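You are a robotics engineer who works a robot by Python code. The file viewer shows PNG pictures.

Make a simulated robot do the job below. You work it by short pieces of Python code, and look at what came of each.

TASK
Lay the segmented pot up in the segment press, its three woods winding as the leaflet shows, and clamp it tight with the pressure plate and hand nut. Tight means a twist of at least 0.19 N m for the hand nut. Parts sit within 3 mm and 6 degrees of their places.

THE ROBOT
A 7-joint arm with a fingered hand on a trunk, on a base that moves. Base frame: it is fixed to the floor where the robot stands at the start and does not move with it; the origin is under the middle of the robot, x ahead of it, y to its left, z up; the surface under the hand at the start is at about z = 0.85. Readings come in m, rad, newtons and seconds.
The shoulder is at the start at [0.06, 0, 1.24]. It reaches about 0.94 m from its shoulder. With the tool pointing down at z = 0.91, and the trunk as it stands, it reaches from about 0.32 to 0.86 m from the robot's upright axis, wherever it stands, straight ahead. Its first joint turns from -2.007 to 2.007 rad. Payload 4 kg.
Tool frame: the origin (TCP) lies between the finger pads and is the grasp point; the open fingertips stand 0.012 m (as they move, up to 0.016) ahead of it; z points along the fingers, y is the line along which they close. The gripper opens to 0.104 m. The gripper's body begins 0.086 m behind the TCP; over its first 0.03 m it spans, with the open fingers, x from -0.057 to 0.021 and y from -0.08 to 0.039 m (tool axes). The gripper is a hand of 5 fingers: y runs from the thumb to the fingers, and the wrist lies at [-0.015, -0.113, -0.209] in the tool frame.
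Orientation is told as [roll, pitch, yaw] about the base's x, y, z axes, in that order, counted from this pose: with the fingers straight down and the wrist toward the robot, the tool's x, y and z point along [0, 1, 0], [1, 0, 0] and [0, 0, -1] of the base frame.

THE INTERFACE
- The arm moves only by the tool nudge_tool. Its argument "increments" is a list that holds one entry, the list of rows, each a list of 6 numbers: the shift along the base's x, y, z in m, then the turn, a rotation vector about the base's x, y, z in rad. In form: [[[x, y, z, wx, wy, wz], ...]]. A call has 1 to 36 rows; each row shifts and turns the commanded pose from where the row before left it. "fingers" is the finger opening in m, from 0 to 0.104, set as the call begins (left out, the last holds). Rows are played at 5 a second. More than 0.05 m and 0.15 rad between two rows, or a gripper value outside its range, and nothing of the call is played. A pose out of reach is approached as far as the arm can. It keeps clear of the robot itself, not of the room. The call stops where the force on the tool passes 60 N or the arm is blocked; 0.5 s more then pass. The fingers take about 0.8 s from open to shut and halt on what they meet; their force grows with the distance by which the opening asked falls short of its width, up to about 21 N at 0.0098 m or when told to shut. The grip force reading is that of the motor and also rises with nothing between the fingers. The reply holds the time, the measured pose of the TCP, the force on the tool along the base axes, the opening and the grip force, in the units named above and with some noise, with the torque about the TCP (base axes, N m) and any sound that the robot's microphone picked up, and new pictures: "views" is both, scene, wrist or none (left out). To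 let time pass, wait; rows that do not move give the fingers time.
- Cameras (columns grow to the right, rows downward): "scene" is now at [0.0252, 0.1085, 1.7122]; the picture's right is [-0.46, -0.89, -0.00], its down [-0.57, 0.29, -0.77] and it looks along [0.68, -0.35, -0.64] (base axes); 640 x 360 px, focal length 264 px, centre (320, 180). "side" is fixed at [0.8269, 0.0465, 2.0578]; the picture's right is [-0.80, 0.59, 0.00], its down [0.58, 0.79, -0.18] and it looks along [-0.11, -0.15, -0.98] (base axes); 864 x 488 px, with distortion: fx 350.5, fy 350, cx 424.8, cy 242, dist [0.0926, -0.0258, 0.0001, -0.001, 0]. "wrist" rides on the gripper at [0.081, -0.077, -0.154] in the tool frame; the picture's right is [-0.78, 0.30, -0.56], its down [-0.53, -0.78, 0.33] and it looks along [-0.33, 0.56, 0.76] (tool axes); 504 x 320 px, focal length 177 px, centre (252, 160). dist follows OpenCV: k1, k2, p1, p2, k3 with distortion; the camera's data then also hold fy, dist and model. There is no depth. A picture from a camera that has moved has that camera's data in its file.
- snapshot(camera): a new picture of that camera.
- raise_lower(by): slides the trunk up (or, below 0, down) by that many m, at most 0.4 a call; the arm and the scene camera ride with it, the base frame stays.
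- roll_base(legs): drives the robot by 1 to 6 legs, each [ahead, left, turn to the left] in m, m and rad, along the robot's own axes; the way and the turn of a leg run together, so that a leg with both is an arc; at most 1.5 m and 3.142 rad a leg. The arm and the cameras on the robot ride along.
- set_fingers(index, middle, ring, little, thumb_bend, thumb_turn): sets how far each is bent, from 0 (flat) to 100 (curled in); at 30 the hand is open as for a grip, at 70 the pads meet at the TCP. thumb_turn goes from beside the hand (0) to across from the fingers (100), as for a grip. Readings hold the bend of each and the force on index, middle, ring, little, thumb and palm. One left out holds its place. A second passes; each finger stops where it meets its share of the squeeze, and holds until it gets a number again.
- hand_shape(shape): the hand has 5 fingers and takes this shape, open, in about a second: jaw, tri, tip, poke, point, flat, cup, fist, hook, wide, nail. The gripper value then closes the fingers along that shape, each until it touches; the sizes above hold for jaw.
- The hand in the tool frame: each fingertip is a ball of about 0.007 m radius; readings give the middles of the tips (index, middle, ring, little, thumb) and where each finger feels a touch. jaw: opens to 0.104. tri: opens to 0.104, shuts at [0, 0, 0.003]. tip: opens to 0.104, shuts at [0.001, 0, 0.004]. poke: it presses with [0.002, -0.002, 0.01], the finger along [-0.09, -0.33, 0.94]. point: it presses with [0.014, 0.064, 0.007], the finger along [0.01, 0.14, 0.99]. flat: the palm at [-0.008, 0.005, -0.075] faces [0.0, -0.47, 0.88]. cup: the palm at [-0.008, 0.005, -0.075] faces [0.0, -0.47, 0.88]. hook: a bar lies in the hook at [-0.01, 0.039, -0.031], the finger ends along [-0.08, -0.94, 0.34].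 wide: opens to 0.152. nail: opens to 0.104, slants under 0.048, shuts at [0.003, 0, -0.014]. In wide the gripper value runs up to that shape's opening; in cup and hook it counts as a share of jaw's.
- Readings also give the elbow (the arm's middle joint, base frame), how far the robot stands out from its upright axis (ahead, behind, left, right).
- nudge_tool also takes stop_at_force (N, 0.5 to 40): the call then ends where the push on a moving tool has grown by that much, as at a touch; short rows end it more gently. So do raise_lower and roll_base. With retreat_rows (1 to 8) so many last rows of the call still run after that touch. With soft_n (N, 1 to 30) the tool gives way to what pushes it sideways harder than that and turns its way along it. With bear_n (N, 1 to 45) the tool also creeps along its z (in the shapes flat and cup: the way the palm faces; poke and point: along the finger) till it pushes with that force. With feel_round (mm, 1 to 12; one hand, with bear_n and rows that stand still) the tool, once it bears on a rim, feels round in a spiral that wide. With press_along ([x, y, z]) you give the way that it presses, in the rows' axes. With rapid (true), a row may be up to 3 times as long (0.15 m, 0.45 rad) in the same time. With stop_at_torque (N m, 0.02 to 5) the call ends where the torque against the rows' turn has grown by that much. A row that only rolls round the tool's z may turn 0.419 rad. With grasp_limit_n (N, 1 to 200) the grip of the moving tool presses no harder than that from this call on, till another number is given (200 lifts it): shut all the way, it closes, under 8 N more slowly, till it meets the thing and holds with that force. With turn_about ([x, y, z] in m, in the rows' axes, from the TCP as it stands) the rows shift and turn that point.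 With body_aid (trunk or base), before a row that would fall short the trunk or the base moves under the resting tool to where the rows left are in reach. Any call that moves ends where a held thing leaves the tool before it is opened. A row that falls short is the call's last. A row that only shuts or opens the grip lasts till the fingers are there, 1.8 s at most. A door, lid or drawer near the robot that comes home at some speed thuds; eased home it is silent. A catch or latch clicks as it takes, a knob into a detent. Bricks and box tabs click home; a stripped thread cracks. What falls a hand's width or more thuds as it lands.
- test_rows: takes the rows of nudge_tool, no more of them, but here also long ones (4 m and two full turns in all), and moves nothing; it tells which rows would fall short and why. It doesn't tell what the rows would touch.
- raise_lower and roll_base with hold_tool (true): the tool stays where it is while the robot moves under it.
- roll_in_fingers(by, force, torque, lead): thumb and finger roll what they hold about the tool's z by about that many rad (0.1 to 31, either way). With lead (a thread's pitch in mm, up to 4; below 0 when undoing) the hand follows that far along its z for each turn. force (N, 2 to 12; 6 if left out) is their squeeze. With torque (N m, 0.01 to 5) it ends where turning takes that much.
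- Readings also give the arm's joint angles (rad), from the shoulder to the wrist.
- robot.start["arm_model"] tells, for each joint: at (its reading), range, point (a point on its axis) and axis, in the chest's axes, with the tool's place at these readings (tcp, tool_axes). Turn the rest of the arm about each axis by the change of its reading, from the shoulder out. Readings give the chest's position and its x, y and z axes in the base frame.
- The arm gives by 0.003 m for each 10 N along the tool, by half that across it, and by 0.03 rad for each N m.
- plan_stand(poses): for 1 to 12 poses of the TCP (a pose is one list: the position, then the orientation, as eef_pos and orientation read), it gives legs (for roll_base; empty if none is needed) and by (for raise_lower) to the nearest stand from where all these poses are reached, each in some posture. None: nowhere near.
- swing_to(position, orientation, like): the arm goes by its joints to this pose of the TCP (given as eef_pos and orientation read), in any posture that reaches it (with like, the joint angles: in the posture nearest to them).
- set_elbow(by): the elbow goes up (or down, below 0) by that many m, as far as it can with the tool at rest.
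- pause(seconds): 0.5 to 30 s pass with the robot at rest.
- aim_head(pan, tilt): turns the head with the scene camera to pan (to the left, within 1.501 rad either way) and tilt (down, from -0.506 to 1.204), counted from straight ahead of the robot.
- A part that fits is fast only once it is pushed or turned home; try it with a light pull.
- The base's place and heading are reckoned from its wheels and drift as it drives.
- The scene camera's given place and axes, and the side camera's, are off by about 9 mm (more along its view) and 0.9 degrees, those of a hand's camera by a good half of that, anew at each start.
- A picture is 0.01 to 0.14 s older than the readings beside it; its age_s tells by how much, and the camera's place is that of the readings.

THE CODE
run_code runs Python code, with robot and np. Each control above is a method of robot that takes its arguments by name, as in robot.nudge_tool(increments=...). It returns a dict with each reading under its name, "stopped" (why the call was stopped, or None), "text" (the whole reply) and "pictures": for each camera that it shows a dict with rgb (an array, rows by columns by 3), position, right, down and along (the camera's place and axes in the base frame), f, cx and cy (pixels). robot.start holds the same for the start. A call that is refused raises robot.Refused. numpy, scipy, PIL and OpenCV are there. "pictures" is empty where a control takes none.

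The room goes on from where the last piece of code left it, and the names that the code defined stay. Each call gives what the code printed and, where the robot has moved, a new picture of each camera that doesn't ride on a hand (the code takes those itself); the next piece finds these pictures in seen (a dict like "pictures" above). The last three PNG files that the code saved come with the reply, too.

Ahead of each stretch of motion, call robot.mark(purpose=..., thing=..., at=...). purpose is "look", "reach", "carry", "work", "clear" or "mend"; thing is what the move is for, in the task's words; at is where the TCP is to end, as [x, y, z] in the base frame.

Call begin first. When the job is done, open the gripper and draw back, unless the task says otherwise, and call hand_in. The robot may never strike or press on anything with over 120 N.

Request:
begin()

```text
The code runs in /workdir/runs/start0.
t: 0.0
eef_pos: [0.3491, -0.2971, 1.118]
orientation: [-0.001, 0.0, 0.001]
contact_force: [0.0, -0.4, -0.5]
torque: [0.02, -0.01, 0.0]
gripper_width: 0.1036
gripper_force: 0.1
shape: jaw
bend: [30.0, 30.0, 30.0, 30.0, 30.0, 97.0]
finger forces: [0.0, 0.1, 0.1, 0.1, 0.0, 0.0]
fingertips: [[0.0068, 0.0572, 0.0031], [-0.0115, 0.0594, 0.0038], [-0.0274, 0.0588, -0.0007], [-0.0433, 0.0569, -0.0192], [0.0003, -0.0592, 0.0017]]
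joint angles: [1.595, 0.374, 0.623, 2.03, 0.665, 0.557, -1.573]
elbow: [0.0595, -0.1283, 1.5644]
trunk travel left (down, up): [-0.82, 0.17]
robot x, y, heading: [-0.002, 0.001, 0.005]
stands out: [0.426, 0.276, 0.276, 0.361]
chest position: [-0.0003, 0.0003, 1.2394]
chest axes: [[1.0, 0.0, -0.0005], [0.0, 1.0, 0.0004], [0.0005, -0.0004, 1.0]]
head pan, tilt: [-0.476, 0.696]
at 0 s; pictures: scene, side
```

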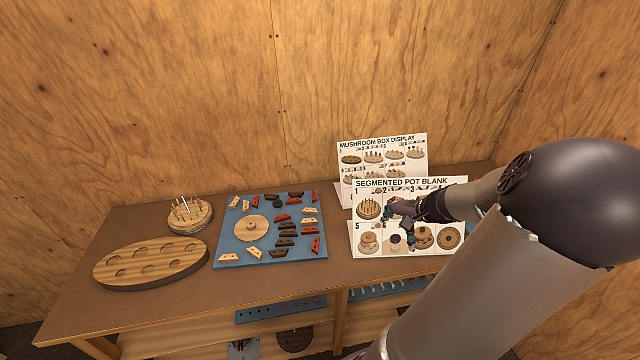

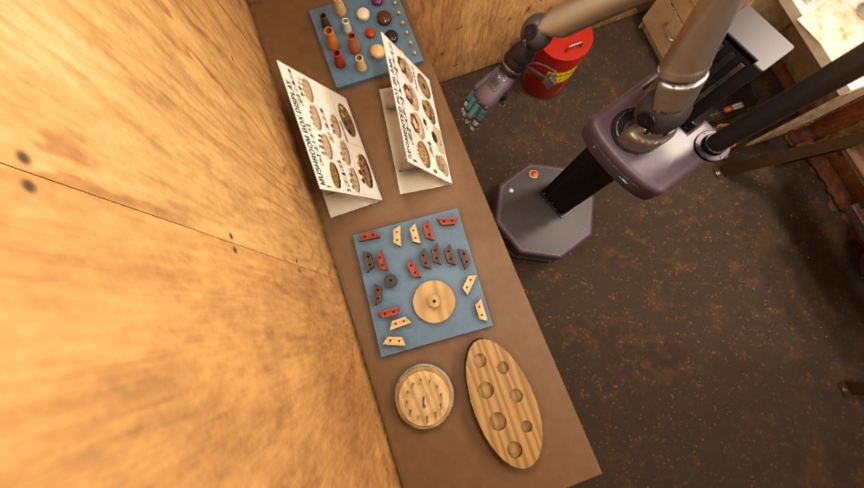

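```python
from PIL import Image
import cv2, os
print(robot.start.keys())
print(robot.start['arm_model'])
for k,v in robot.start['pictures'].items():
    print(k,{a:b for a,b in v.items() if a!='rgb'}, v['rgb'].shape)
def crop(img,x0,y0,x1,y1,s,name):
    im=Image.fromarray(img[y0:y1,x0:x1]).resize(((x1-x0)*s,(y1-y0)*s),Image.BICUBIC); im.save(name)
P0=robot.start['pictures']
crop(P0['scene']['rgb'],320,120,480,270,7,'a.png')
crop(P0['side']['rgb'],330,190,560,480,4,'b.png')
r=robot.snapshot(camera='wrist'); w=r['pictures']['wrist']; print({a:b for a,b in w.items() if a!='rgb'})
crop(w['rgb'],0,0,504,320,2,'c.png')
```

```text
dict_keys(['stopped', 'text', 't', 'eef_pos', 'orientation', 'contact_force', 'torque', 'gripper_width', 'gripper_force', 'shape', 'bend', 'finger forces', 'fingertips', 'joint angles', 'elbow', 'trunk travel left (down, up)', 'robot x, y, heading', 'stands out', 'chest position', 'chest axes', 'head pan, tilt', 'pictures', 'arm_model'])
{'at': [1.59558, 0.3735, 0.62326, 2.02982, 0.66532, 0.55728, -1.57167], 'range': [[-1.95477, 1.95477], [-0.31416, 2.70526], [-2.56563, 2.56563], [0.03491, 2.6529], [-2.86234, 2.86234], [-2.00713, 2.00713], [-3.00197, 3.00197]], 'point': [[0.0595, 0.0005, -0.0999], [0.0594, 0.0005, 0.0001], [0.0584, -0.0377, 0.0979], [0.0561, -0.127, 0.3261], [0.1133, -0.1862, 0.2502], [0.2349, -0.3122, 0.0889], [0.277, -0.3122, 0.033]], 'axis': [[0.0005, -0.0004, -1.0], [0.9997, -0.0247, 0.0005], [-0.0094, -0.3644, 0.9312], [0.8251, 0.5233, 0.2131], [0.5106, -0.5291, -0.6777], [0.7984, -0.0007, 0.6021], [0.6021, -0.0003, -0.7984]], 'slides': [False, False, False, False, False, False, False], 'tcp': [0.3484, -0.2973, -0.1203], 'tool_axes': [[0.0, 1.0, -0.0004], [1.0, 0.0, 0.0004], [0.0004, -0.0004, -1.0]]}
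scene {'position': array([0.0252, 0.1085, 1.7122]), 'right': array([-4.582e-01, -8.888e-01, -2.000e-04]), 'down': array([-0.5699,  0.294 , -0.7673]), 'along': array([ 0.6821, -0.3515, -0.6413]), 'f': 264.5, 'cx': 320.0, 'cy': 180.0, 'age_s': 0.093} (360, 640, 3)
wrist {'position': array([ 0.2738, -0.219 ,  1.272 ]), 'right': array([ 0.2958, -0.7771,  0.5556]), 'down': array([-0.7766, -0.5344, -0.3339]), 'along': array([ 0.5563, -0.3326, -0.7615]), 'f': 176.8, 'cx': 252.0, 'cy': 160.0, 'age_s': 0.099} (320, 504, 3)
side {'position': array([0.8269, 0.0465, 2.0578]), 'right': array([-0.8044,  0.5941,  0.    ]), 'down': array([ 0.584 ,  0.7908, -0.1833]), 'along': array([-0.1089, -0.1475, -0.9831]), 'f': 350.5, 'cx': 424.8, 'cy': 242.0, 'fy': 350.0, 'dist': array([ 0.0926, -0.0258,  0.0001, -0.001 ,  0.    ]), 'model': 'radial', 'age_s': 0.088} (488, 864, 3)
{'position': array([ 0.2738, -0.219 ,  1.272 ]), 'right': array([ 0.2958, -0.7771,  0.5556]), 'down': array([-0.7766, -0.5344, -0.3339]), 'along': array([ 0.5563, -0.3326, -0.7615]), 'f': 176.8, 'cx': 252.0, 'cy': 160.0, 'age_s': 0.099}
at 0 s; pictures: a.png, b.png, c.png
```

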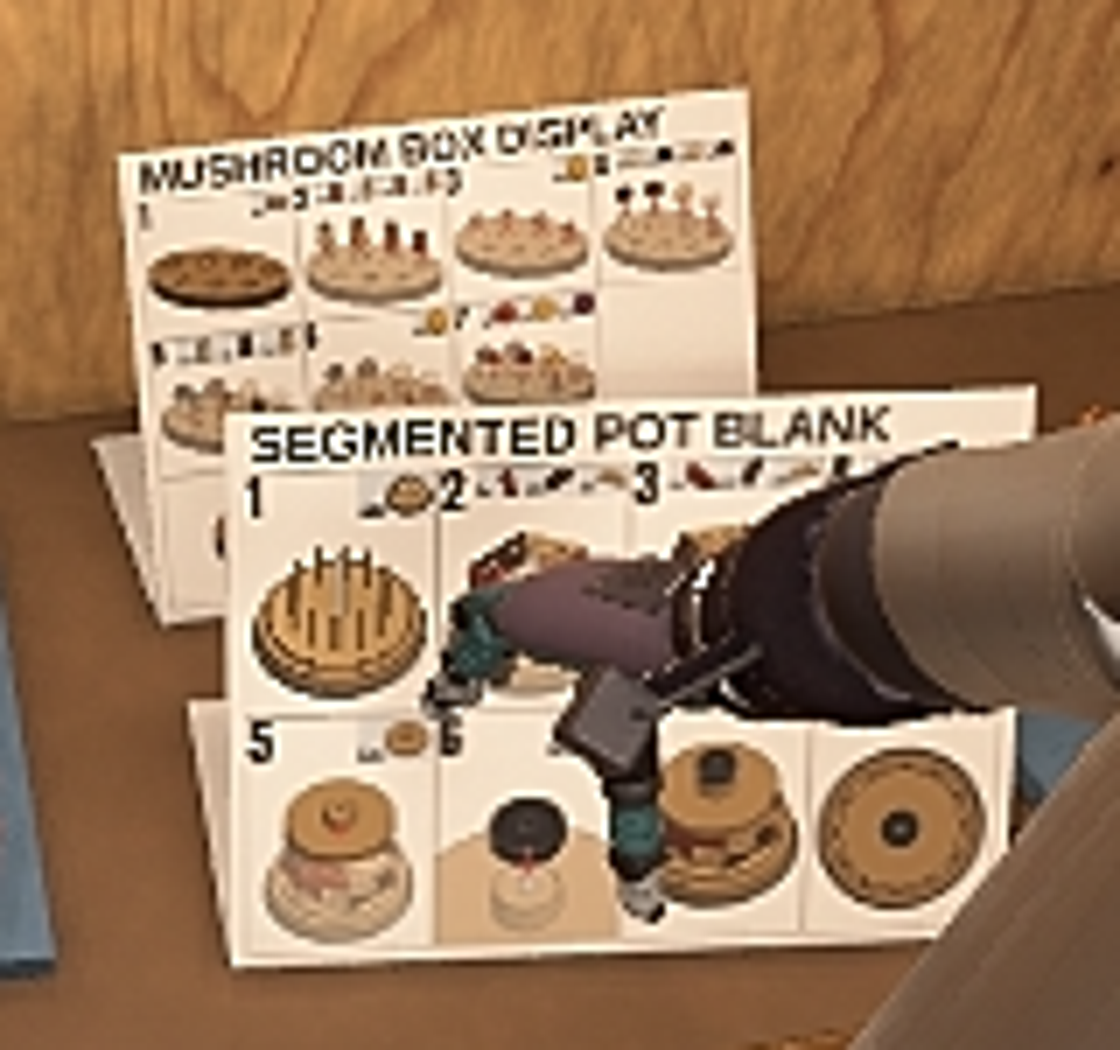

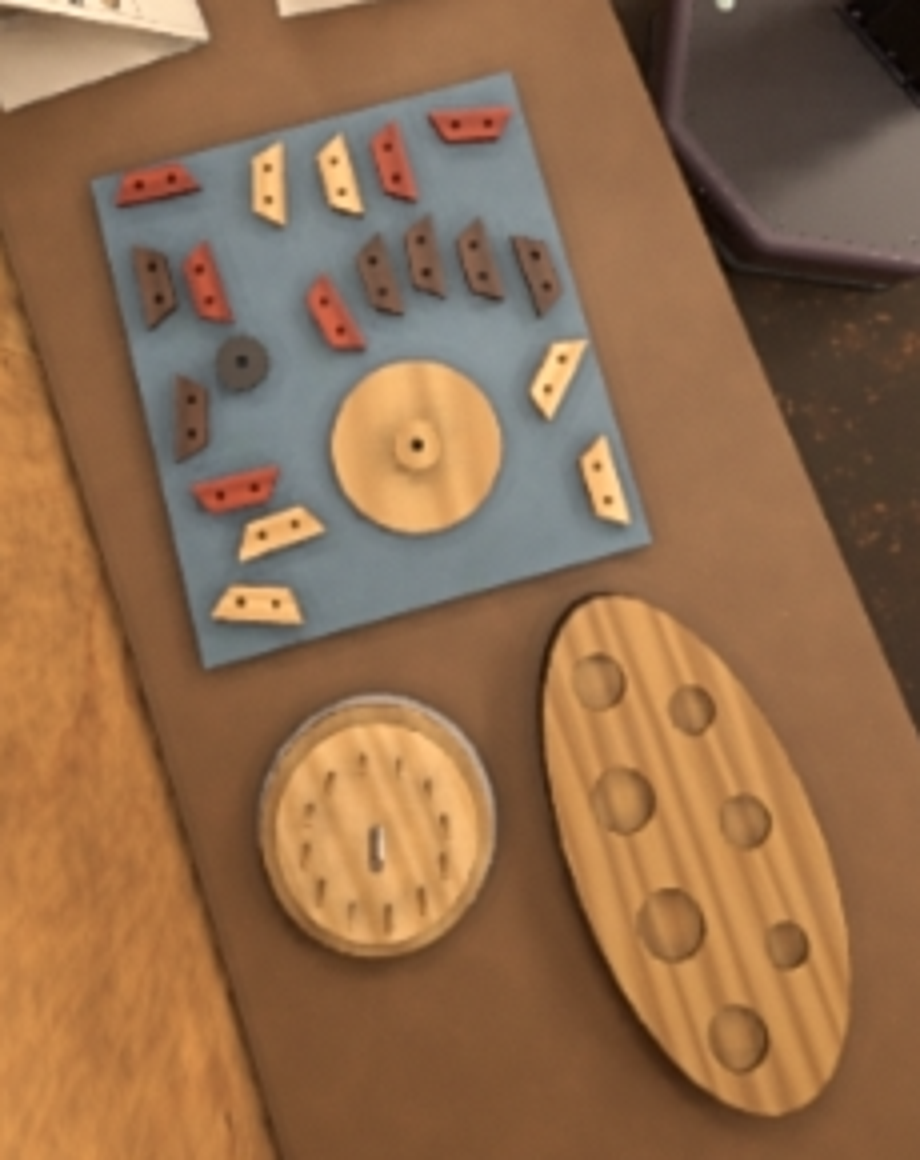

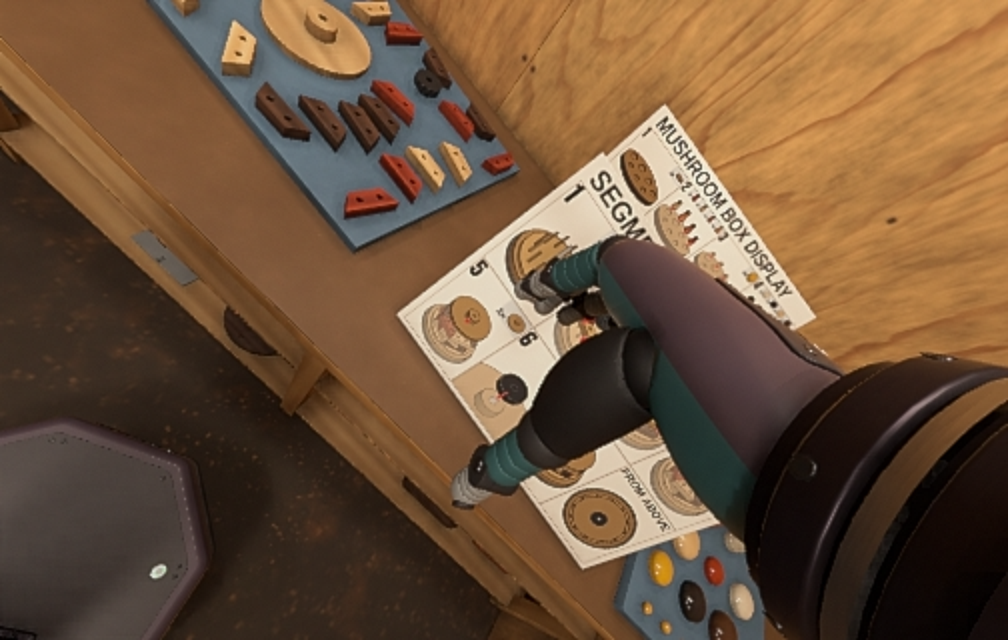

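```python
from scipy.spatial.transform import Rotation as Rot
def camR(c): return np.array([c['right'],c['down'],c['along']],float)
def Kof(c): return np.array([[c['f'],0,c['cx']],[0,c.get('fy',c['f']),c['cy']],[0,0,1.]])
def ray(c,u,v):
    d=c.get('dist',np.zeros(5))
    p=cv2.undistortPoints(np.array([[[u,v]]],float),Kof(c),np.array(d,float))[0,0]
    r=camR(c).T@np.array([p[0],p[1],1.]); return r/np.linalg.norm(r)
def hit(c,u,v,z):
    r=ray(c,u,v); o=np.array(c['position']); return o+r*(z-o[2])/r[2]
def proj(c,P):
    P=np.atleast_2d(np.array(P,float)); q=(P-np.array(c['position']))@camR(c).T
    d=np.array(c.get('dist',np.zeros(5)),float)
    return cv2.projectPoints(q,np.zeros(3),np.zeros(3),Kof(c),d)[0][:,0]
def tri(obs):
    A=np.zeros((3,3));b=np.zeros(3)
    for c,u,v in obs:
        r=ray(c,u,v);M=np.eye(3)-np.outer(r,r);A+=M;b+=M@np.array(c['position'])
    p=np.linalg.solve(A,b)
    return p,[np.round(proj(c,p)[0]-[u,v],1) for c,u,v in obs]
def ortho(c,x0,x1,y0,y1,z,res=0.0005):
    # picture: up = +x , left = +y
    xs=np.arange(x1,x0,-res);ys=np.arange(y1,y0,-res)
    X,Y=np.meshgrid(xs,ys,indexing='ij')
    uv=proj(c,np.c_[X.ravel(),Y.ravel(),np.full(X.size,z)]).astype(np.float32)
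    return cv2.remap(c['rgb'],uv[:,0].reshape(X.shape)-0.5,uv[:,1].reshape(X.shape)-0.5,cv2.INTER_CUBIC)
S=P0['side'];C=P0['scene']
print('tray corners')
for a,b in [((353,235),(316.5,192)),((457.5,208),(327,257)),((492.5,325),(213,267)),((381,356.5),(227.5,196))]:
    print(tri([(S,*a),(C,*b)]))
print('plate',tri([(S,434,301),(C,250.5,225)]))
print('press',hit(S,424,397,0.87))
crop(S['rgb'],370,20,470,200,6,'a.png')
crop(C['rgb'],150,180,340,280,6,'b.png')
```

```text
tray corners
(array([ 0.88056676, -0.31023113,  0.83882718]), [array([-0.3, -0.7]), array([-0.5,  0.2])])
(array([ 0.52546865, -0.17109719,  0.85477349]), [array([-0.9, -1.8]), array([-1.8,  0.7])])
(array([0.67929712, 0.21717255, 0.85416261]), [array([-1.5, -2.1]), array([-2.3,  0.7])])
(array([1.03378787, 0.08342721, 0.85405875]), [array([-0.5, -1. ]), array([-0.8,  0.2])])
plate (array([0.78927141, 0.04133626, 0.87702268]), [array([-1. , -1.7]), array([-1.6,  0.4])])
press [0.99129973 0.26520153 0.87      ]
at 0 s; pictures: a.png, b.png
```

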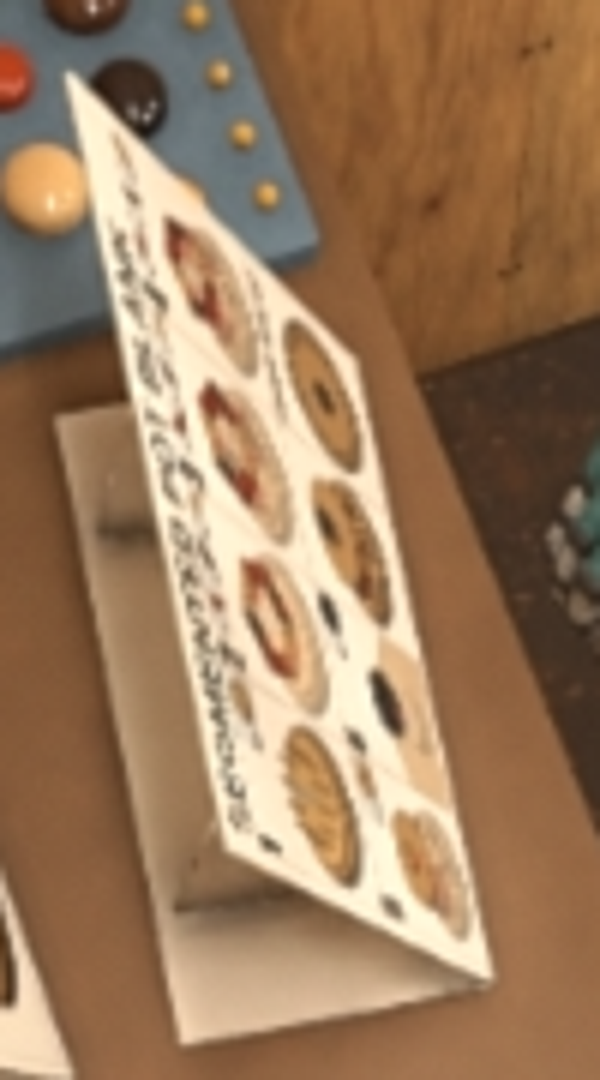

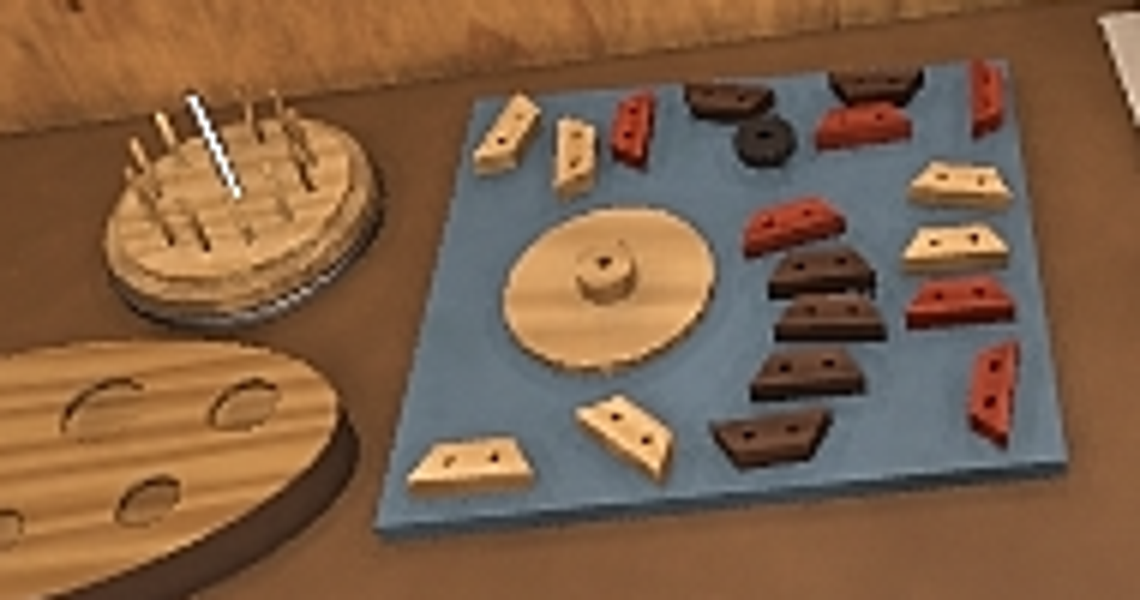

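```python
np.set_printoptions(precision=4,suppress=True,linewidth=150)
W0=w
for nm,p in [('edge',(601,474)),('edge',(520,280)),('edge',(445,100)),('back',(401,487)),('back',(330,250))]:
    print(nm,hit(S,*p,0.845))
for p in [(33,345),(200,313),(400,277)]: print('edge scene',hit(C,*p,0.845))
print('leaflet TL',tri([(S,370+228/6,20+850/6),(C,320+225/7,120+412/7),(W0,605/2,153/2)]))
print('leaflet BL',tri([(S,370+492/6,20+982/6),(C,320+233/7,120+966/7),(W0,398/2,314/2)]))
print('leaflet TR',tri([(S,370+66/6,20+70/6),(C,320+1036/7,120+385/7)]))
print('leaflet BR',tri([(S,370+357/6,20+360/6),(W0,585/2,568/2)]))
print('rod top',tri([(S,330+376/4,190+868/4),(C,150+192/6,180+95/6)]))
print('rod bot',tri([(S,330+376/4,190+828/4),(C,150+238/6,180+197/6)]))
Image.fromarray(ortho(S,0.2,1.25,-0.8,0.7,0.85,0.0012)).save('a.png')
crop(S['rgb'],380,350,470,440,10,'b.png')
crop(C['rgb'],160,185,220,240,15,'c.png')
```

```text
edge [0.688 0.751 0.845]
edge [0.5089 0.165  0.845 ]
edge [ 0.3092 -0.5267  0.845 ]
back [1.1967 0.4272 0.845 ]
back [ 0.9747 -0.3086  0.845 ]
edge scene [0.6632 0.7252 0.845 ]
edge scene [0.5347 0.277  0.845 ]
edge scene [ 0.3396 -0.3732  0.845 ]
leaflet TL (array([ 0.6188, -0.3194,  1.1148]), [array([-0.8, -3.1]), array([-1.6, -0.5]), array([-3. ,  0.6])])
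leaflet BL (array([ 0.4853, -0.2581,  0.8518]), [array([-1.2, -2.4]), array([-2.7, -0.8]), array([-2.1,  1.8])])
leaflet TR (array([ 0.442 , -0.6971,  1.1125]), [array([-0.5, -3. ]), array([-2.1,  1.1])])
leaflet BR (array([ 0.3138, -0.6176,  0.8727]), [array([ 0.1, -2.2]), array([-2.1, -2.6])])
rod top (array([0.9934, 0.2594, 0.9642]), [array([-1.9, -3.1]), array([-2.5,  0.4])])
rod bot (array([0.9919, 0.2583, 0.8634]), [array([-1.4, -2.4]), array([-2. ,  0.4])])
at 0 s; pictures: a.png, b.png, c.png
```

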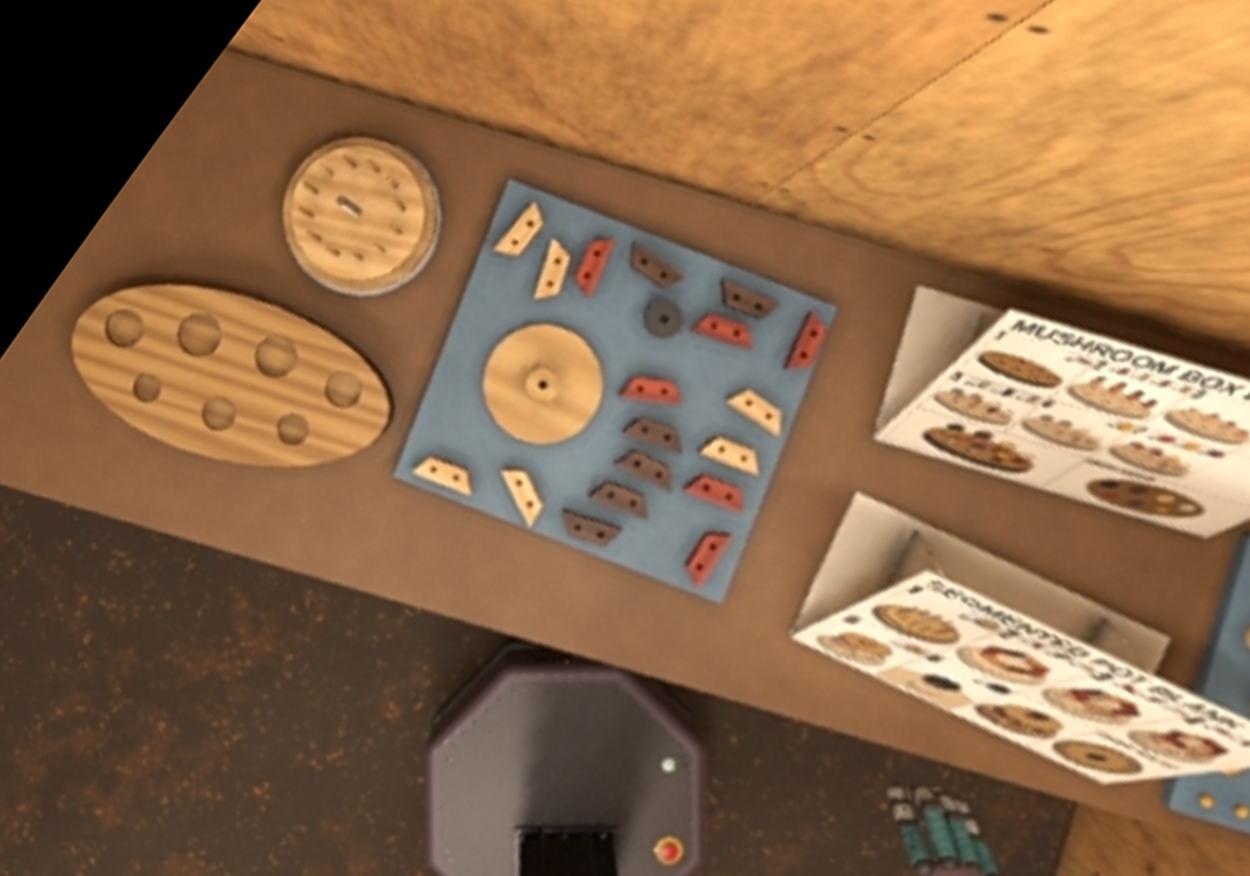

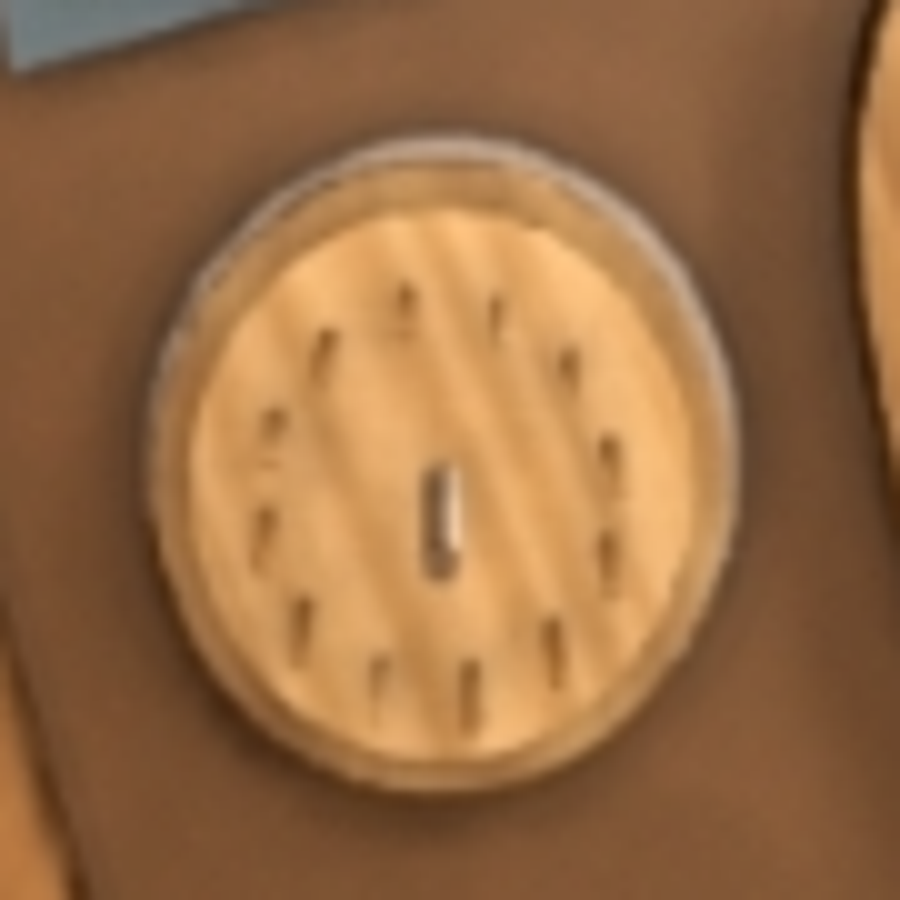

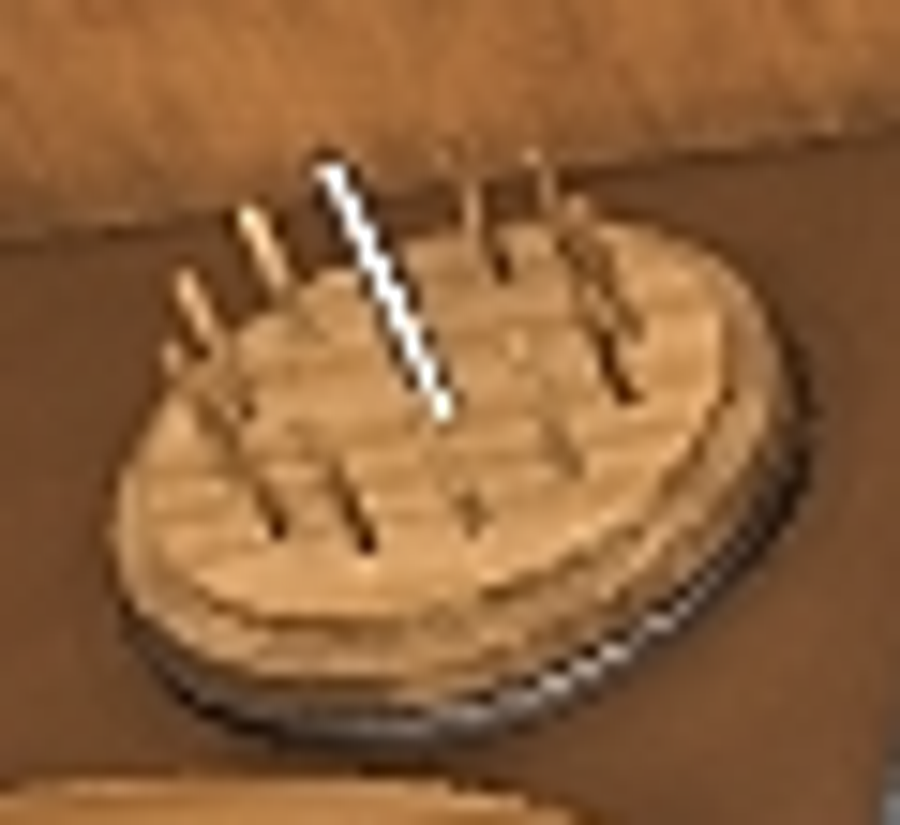

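```python
AM=robot.start['arm_model']
q0=np.array(AM['at']);JP=np.array(AM['point']);JA=np.array(AM['axis']);JA/=np.linalg.norm(JA,axis=1)[:,None];JR=np.array(AM['range'])
R_DOWN=np.array([[0,1,0],[1,0,0],[0,0,-1.]]).T
def Rof(o): return Rot.from_euler('xyz',o).as_matrix()@R_DOWN
def oof(R): return Rot.from_matrix(R@R_DOWN.T).as_euler('xyz')
def fk(q,full=False):
    R=np.eye(3);t=np.zeros(3);pts=[];axs=[]
    for i in range(7):
        pts.append(R@JP[i]+t);axs.append(R@JA[i])
        Ri=Rot.from_rotvec(JA[i]*(q[i]-q0[i])).as_matrix()
        t=t+R@(JP[i]-Ri@JP[i]);R=R@Ri
    p=R@np.array(AM['tcp'])+t;Rt=R@np.array(AM['tool_axes']).T
    return (p,Rt,np.array(pts),np.array(axs)) if full else (p,Rt)
rs=[robot.snapshot(camera='wrist') for i in range(8)]
print(rs[0].keys()); print(rs[0]['text'])
print([r.get('t') for r in rs])
print(np.array([r['pictures']['wrist']['position'] for r in rs]))
print(np.array([r['pictures']['wrist']['along'] for r in rs]))
print([np.abs(r['pictures']['wrist']['rgb'].astype(float)-rs[0]['pictures']['wrist']['rgb']).mean() for r in rs])
crop(C['rgb'],0,250,480,360,3,'a.png')
crop(W0['rgb'],0,0,260,320,4,'b.png')
```

```text
dict_keys(['stopped', 'text', 'taken', 'pictures'])
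taken
[None, None, None, None, None, None, None, None]
[[ 0.2738 -0.219   1.272 ]
 [ 0.2738 -0.219   1.272 ]
 [ 0.2738 -0.219   1.272 ]
 [ 0.2738 -0.219   1.272 ]
 [ 0.2738 -0.219   1.272 ]
 [ 0.2738 -0.219   1.272 ]
 [ 0.2738 -0.219   1.272 ]
 [ 0.2738 -0.219   1.272 ]]
[[ 0.5563 -0.3326 -0.7615]
 [ 0.5563 -0.3326 -0.7615]
 [ 0.5563 -0.3326 -0.7615]
 [ 0.5563 -0.3326 -0.7615]
 [ 0.5563 -0.3326 -0.7615]
 [ 0.5563 -0.3326 -0.7615]
 [ 0.5563 -0.3326 -0.7615]
 [ 0.5563 -0.3326 -0.7615]]
[np.float64(0.0), np.float64(4.5829592427248675), np.float64(2.13729332010582), np.float64(12.155189732142857), np.float64(4.574470899470899), np.float64(1.2025938326719576), np.float64(5.723879794973545), np.float64(3.4851500496031744)]
at 0 s; pictures: a.png, b.png
```

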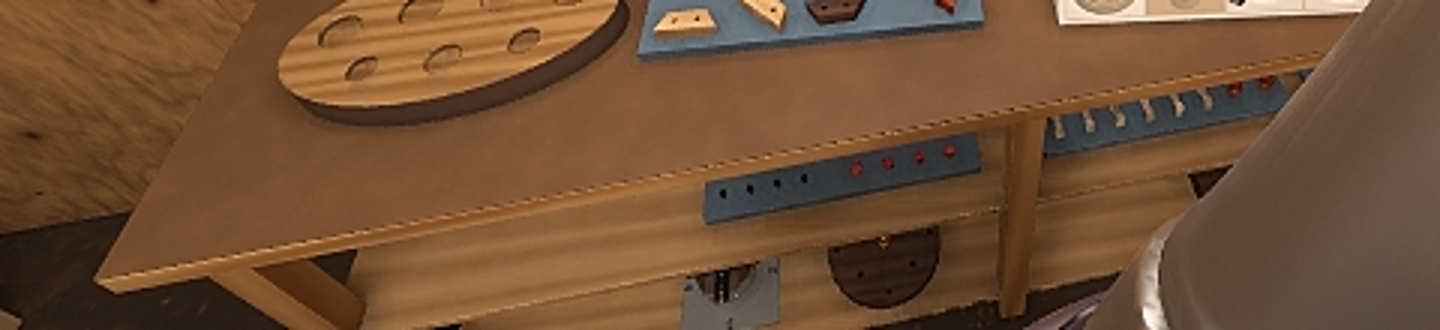

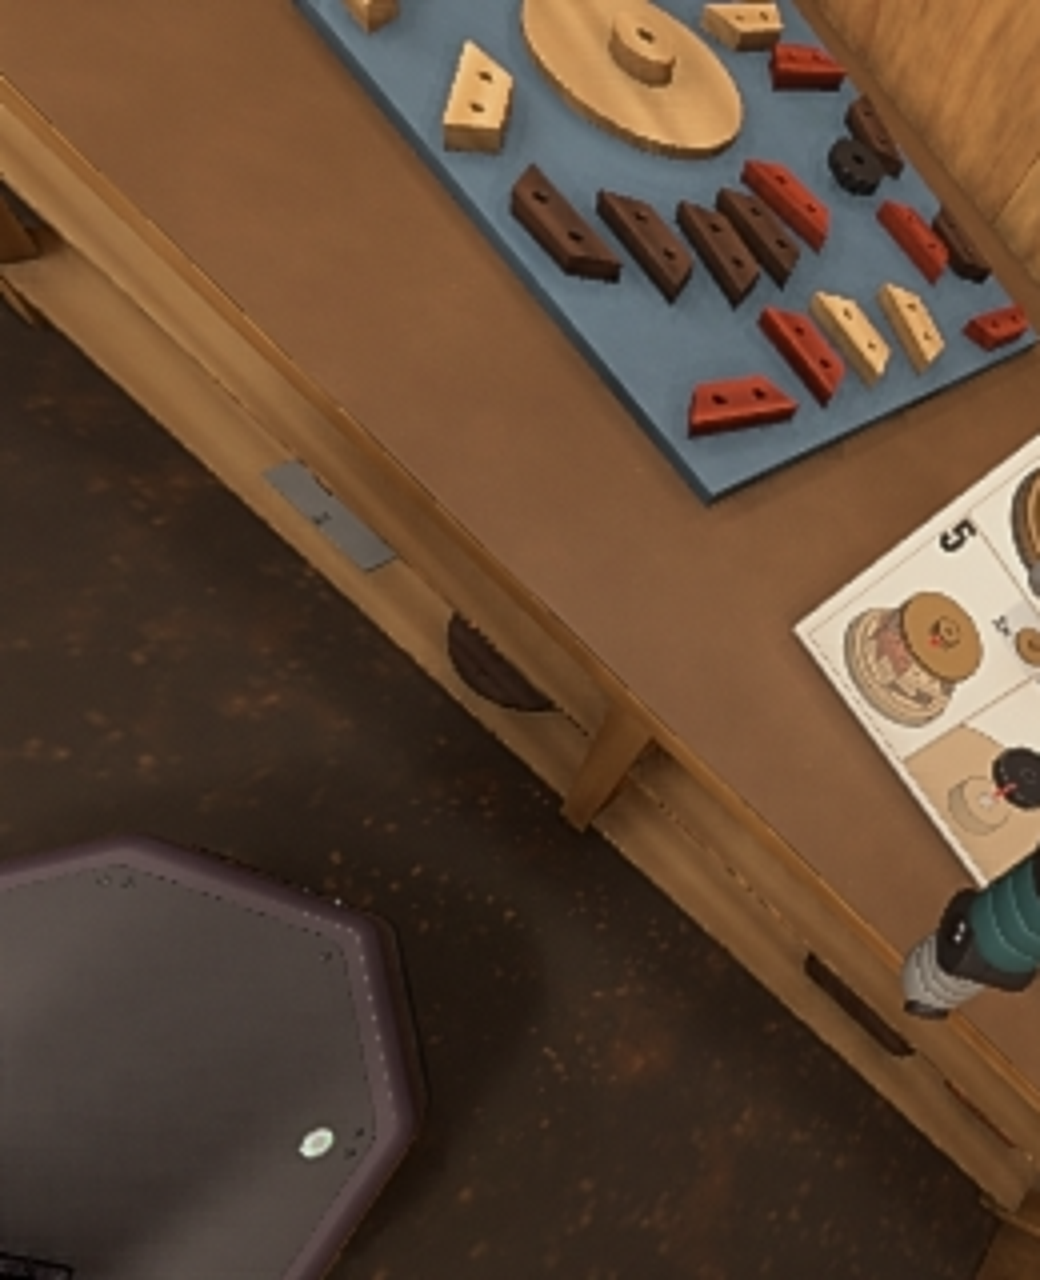

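```python
r0=robot.start
Rt0=Rof(r0['orientation']);p0=np.array(r0['eef_pos'])
Ctool_p=Rt0.T@(W0['position']-p0); Ctool_R=camR(W0)@Rt0
print(Ctool_p,Ctool_R)
def wcam(p,R):
    M=Ctool_R@R.T
    return dict(position=p+R@Ctool_p,right=M[0],down=M[1],along=M[2],f=176.8,cx=252.,cy=160.)
handpoly=np.array([(222,250),(232,225),(262,210),(275,178),(310,160),(280,165),(255,145),(270,125),(305,115),(360,135),(420,178),(504,172),(504,320),(372,320),(375,260),(325,205),(285,232),(245,255)],np.float32)
TL=np.array([0.6188,-0.3194,1.1148]);BL=np.array([0.4853,-0.2581,0.8518]);TR=np.array([0.442,-0.6971,1.1125])
def LP(a,b): return TL+a*(TR-TL)+b*(BL-TL)
pts=np.array([LP(a,b) for a in np.linspace(0.27,0.98,7) for b in (0.13,0.35,0.56)])
nrm=np.cross(TR-TL,BL-TL);nrm/=np.linalg.norm(nrm); nrm*=-np.sign(nrm[0]);print(nrm)
res=[]
for yaw in np.radians(np.arange(-75,1,15)):
 for pitch in np.radians([0,-15,-30,-45]):
  R=Rof([0,pitch,yaw])
  for x in np.arange(0.25,0.5,0.03):
   for y in np.arange(-0.65,-0.25,0.03):
    for z in np.arange(0.97,1.25,0.04):
     p=np.array([x,y,z])
     if (p-TL)@nrm<0.11: continue
     c=wcam(p,R);q=(pts-c['position'])@camR(c).T
     if q[:,2].min()<0.05: continue
     uv=q[:,:2]/q[:,2:]*176.8+[252,160]
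     if uv.min()<5 or uv[:,0].max()>499 or uv[:,1].max()>315: continue
     if max(cv2.pointPolygonTest(handpoly,(float(a),float(b)),True) for a,b in uv)>-5: continue
     U=uv.reshape(7,3,2)
     sc=min(np.linalg.norm(U[1:]-U[:-1],axis=2).min()/0.0493,np.linalg.norm(U[:,1:]-U[:,:-1],axis=2).min()/0.065)
     res.append((sc,np.linalg.norm(p-p0),np.degrees(yaw),np.degrees(pitch),*p))
res=np.array(res);print(len(res))
for d in (0.1,0.15,0.2,0.25,0.3,0.4):
    m=res[res[:,1]<d]
    if len(m): print(d,m[np.argsort(-m[:,0])[:3]])
```

```text
[ 0.078  -0.0752 -0.1541] [[-0.778   0.295  -0.5548]
 [-0.5333 -0.7771  0.3344]
 [-0.3324  0.556   0.7618]]
[-0.7918  0.3677  0.4876]
2287
0.1 [[293.8383   0.0924 -75.       0.       0.31    -0.38     1.13  ]
 [286.5713   0.0878 -75.       0.       0.28    -0.35     1.13  ]
 [285.8719   0.088  -75.       0.       0.34    -0.38     1.09  ]]
0.15 [[342.4668   0.1486 -75.       0.       0.31    -0.44     1.13  ]
 [336.0657   0.1459 -75.       0.       0.34    -0.44     1.09  ]
 [331.5147   0.1329 -75.       0.       0.28    -0.41     1.13  ]]
0.2 [[370.7699   0.1996 -60.     -15.       0.25    -0.47     1.13  ]
 [370.7398   0.1866 -60.       0.       0.28    -0.47     1.13  ]
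 [365.7901   0.1866 -30.     -30.       0.28    -0.47     1.13  ]]
0.25 [[429.764    0.2418 -30.     -45.       0.31    -0.53     1.17  ]
 [427.4987   0.2445 -30.     -45.       0.28    -0.53     1.09  ]
 [424.4159   0.2432 -30.     -30.       0.28    -0.53     1.13  ]]
0.3 [[527.7032   0.2968 -15.     -45.       0.31    -0.59     1.09  ]
 [521.5999   0.2976 -15.     -30.       0.34    -0.59     1.17  ]
 [518.9658   0.2957 -15.     -45.       0.31    -0.59     1.13  ]]
0.4 [[616.6253   0.3562 -15.     -30.       0.31    -0.65     1.09  ]
 [583.5962   0.3233 -15.     -30.       0.34    -0.62     1.13  ]
 [574.6907   0.3265 -15.     -30.       0.31    -0.62     1.09  ]]
at 0 s; pictures: none, as the robot has not moved
```

```python
import pickle
LOG=[]   # pictures with readings
class St: pass
st=St(); st.p=p0.copy(); st.R=Rof([0,0,0]); st.r=robot.start
def rows_path(way,vmax=0.035,wmax=0.12,p=None,R=None,nmin=2):
    """smooth path through way points [(p,R),...] from the commanded pose; eased at both ends"""
    p=st.p if p is None else p; R=st.R if R is None else R
    Ps=[np.array(p,float)]+[np.array(a,float) for a,b in way]; Rs=[R]+[b for a,b in way]
    L=[max(np.linalg.norm(Ps[i+1]-Ps[i])/vmax,Rot.from_matrix(Rs[i+1]@Rs[i].T).magnitude()/wmax,1e-6) for i in range(len(way))]
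    T=np.r_[0,np.cumsum(L)];tot=T[-1]
    n=max(nmin,int(np.ceil(tot+1.2)))
    wgt=np.ones(n)
    if n>=4: wgt[0]=wgt[-1]=0.4
    s=np.cumsum(wgt)/wgt.sum()*tot
    rows=[];pp=Ps[0];RR=Rs[0]
    for si in s:
        i=min(np.searchsorted(T,si-1e-9)-1,len(way)-1);i=max(i,0);a=(si-T[i])/L[i]
        pn=Ps[i]+a*(Ps[i+1]-Ps[i]);Rn=Rot.from_rotvec(a*Rot.from_matrix(Rs[i+1]@Rs[i].T).as_rotvec()).as_matrix()@Rs[i]
        rows.append(list(pn-pp)+list(Rot.from_matrix(Rn@RR.T).as_rotvec()));pp=pn;RR=Rn
    return [[float(x) for x in r] for r in rows]
def brief(r):
    print('t',r['t'],'pos',r['eef_pos'],'ori',r['orientation'],'F',r['contact_force'],'T',r['torque'],'w',r['gripper_width'],'gf',r['gripper_force'],'ff',r['finger forces'],'stop',r['stopped'])
def play(rows,quiet=False,**kw):
    r=robot.nudge_tool(increments=[rows],**kw); st.r=r
    for x in rows:
        st.p=st.p+np.array(x[:3]); st.R=Rot.from_rotvec(x[3:]).as_matrix()@st.R
    if r['stopped'] or 'bear_n' in kw or 'soft_n' in kw:
        st.p=np.array(r['eef_pos'],float); st.R=Rof(r['orientation'])
    if not quiet: brief(r)
    return r
def go(way,vmax=0.035,wmax=0.12,hold=0,**kw):
    return play(rows_path(way,vmax,wmax)+[[0.]*6]*hold,**kw)
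def avg(cam,n=4):
    ps=[robot.snapshot(camera=cam)['pictures'][cam] for i in range(n)]
    c=dict(ps[-1]);ims=[p['rgb'].astype(np.float32) for p in ps];m=np.mean([i.mean() for i in ims])
    c['rgb']=np.clip(np.mean([i*m/i.mean() for i in ims],axis=0),0,255).round().astype(np.uint8);return c
def shot(tag,cam='wrist',n=4):
    c=avg(cam,n);c['tag']=tag;c['cam']=cam;c['rd']={k:v for k,v in st.r.items() if k not in('pictures','arm_model')};c['cmd']=(st.p.copy(),st.R.copy());LOG.append(c);return c
S0=shot('side0','side',8);C0=shot('scene0','scene',8);W0=shot('w0')
tp=np.array([0.325,-0.57,1.135]);tR=Rof(np.radians([0,-30,-22]))
rows=rows_path([(tp,tR)])
print(robot.test_rows(increments=[rows])['text'])
robot.mark(purpose='look',thing='leaflet',at=list(tp))
r=play(rows+[[0.]*6]);print(r['text'])
W1=shot('leaflet',n=8)
crop(W1['rgb'],0,0,504,320,3,'a.png')
```

```text
every row is in reach
fingertips at the last pose, as now bent (base frame): [[0.375, -0.584, 1.162], [0.37, -0.601, 1.162], [0.362, -0.616, 1.165], [0.346, -0.625, 1.181], [0.279, -0.552, 1.104]]
t 3.3 pos [0.3248, -0.5713, 1.1352] ori [0.003, -0.526, -0.38] F [0.1, 0.2, 0.0] T [0.03, -0.01, 0.0] w 0.1039 gf 0.1 ff [0.0, 0.1, 0.1, 0.0, 0.0, 0.0] stop None
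t: 3.3
eef_pos: [0.3248, -0.5713, 1.1352]
orientation: [0.003, -0.526, -0.38]
contact_force: [0.1, 0.2, 0.0]
torque: [0.03, -0.01, 0.0]
gripper_width: 0.1039
gripper_force: 0.1
shape: jaw
bend: [30.0, 30.0, 30.0, 30.0, 30.0, 97.0]
finger forces: [0.0, 0.1, 0.1, 0.0, 0.0, 0.0]
fingertips: [[0.0068, 0.0572, 0.0031], [-0.0115, 0.0594, 0.0038], [-0.0274, 0.0588, -0.0007], [-0.0433, 0.0569, -0.0192], [0.0003, -0.0592, 0.0017]]
joint angles: [1.724, 0.831, 0.435, 1.494, 1.314, 0.717, -2.135]
elbow: [0.0205, -0.2548, 1.4766]
joints allow a turn about the tool's z of: [5.411, -2.094]
trunk travel left (down, up): [-0.82, 0.17]
robot x, y, heading: [-0.002, 0.001, 0.005]
stands out: [0.387, 0.276, 0.276, 0.635]
chest position: [-0.0002, -0.0013, 1.2394]
chest axes: [[1.0, 0.0, -0.0001], [0.0, 1.0, 0.0013], [0.0001, -0.0013, 1.0]]
head pan, tilt: [-0.476, 0.696]
at 3 s; pictures: scene, side, a.png
```

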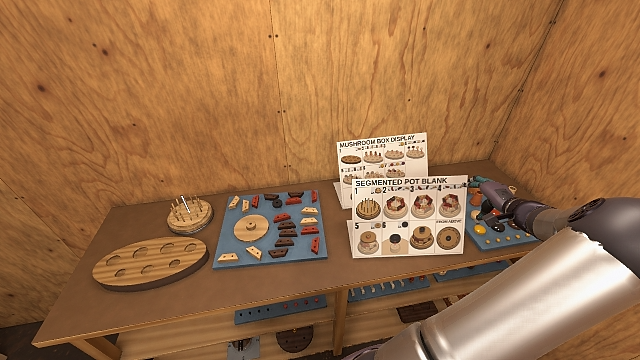

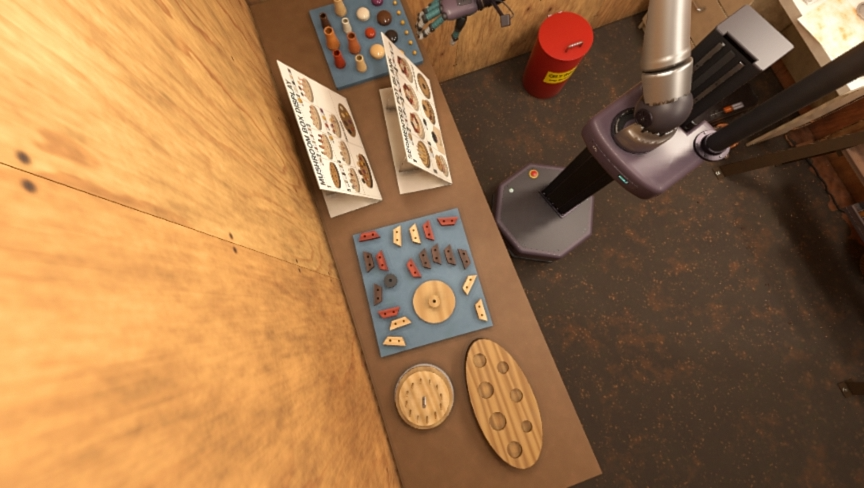

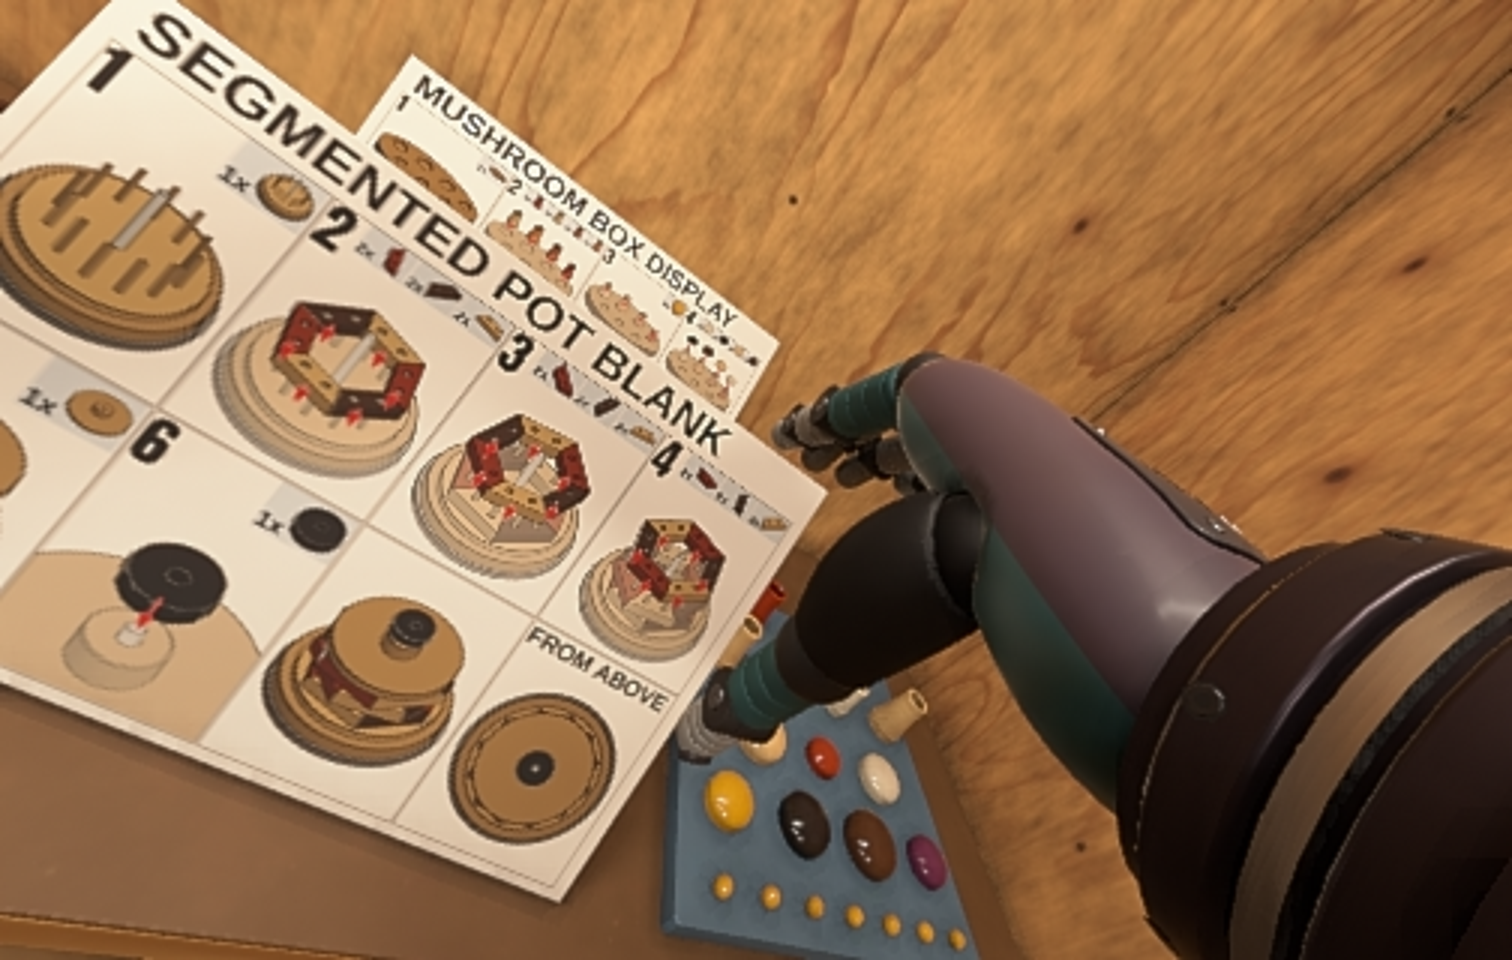

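```python
C1=shot('scene1','scene',8);S1=shot('side1','side',8)
src=np.float32([(330,197),(648,437),(540,612),(150,405)])/3   # cell 2..3 corners
# use cell borders: TL of cell 2, TR of cell 4, mid-right, mid-left
src=np.float32([(332,198),(797,537),(678,695),(152,405)])/3-0.5
cw,ch=500,640
dst=np.float32([(cw,0),(4*cw,0),(4*cw,ch),(cw,ch)])
H=cv2.getPerspectiveTransform(src,dst)
rect=cv2.warpPerspective(W1['rgb'],H,(4*cw,2*ch),flags=cv2.INTER_LANCZOS4)
Image.fromarray(rect[:ch,cw:]).save('a.png')
Image.fromarray(rect).resize((1500,960),Image.LANCZOS).save('b.png')
crop(C1['rgb'],350,175,470,260,12,'c.png')
```

```text
at 3 s; pictures: a.png, b.png, c.png
```

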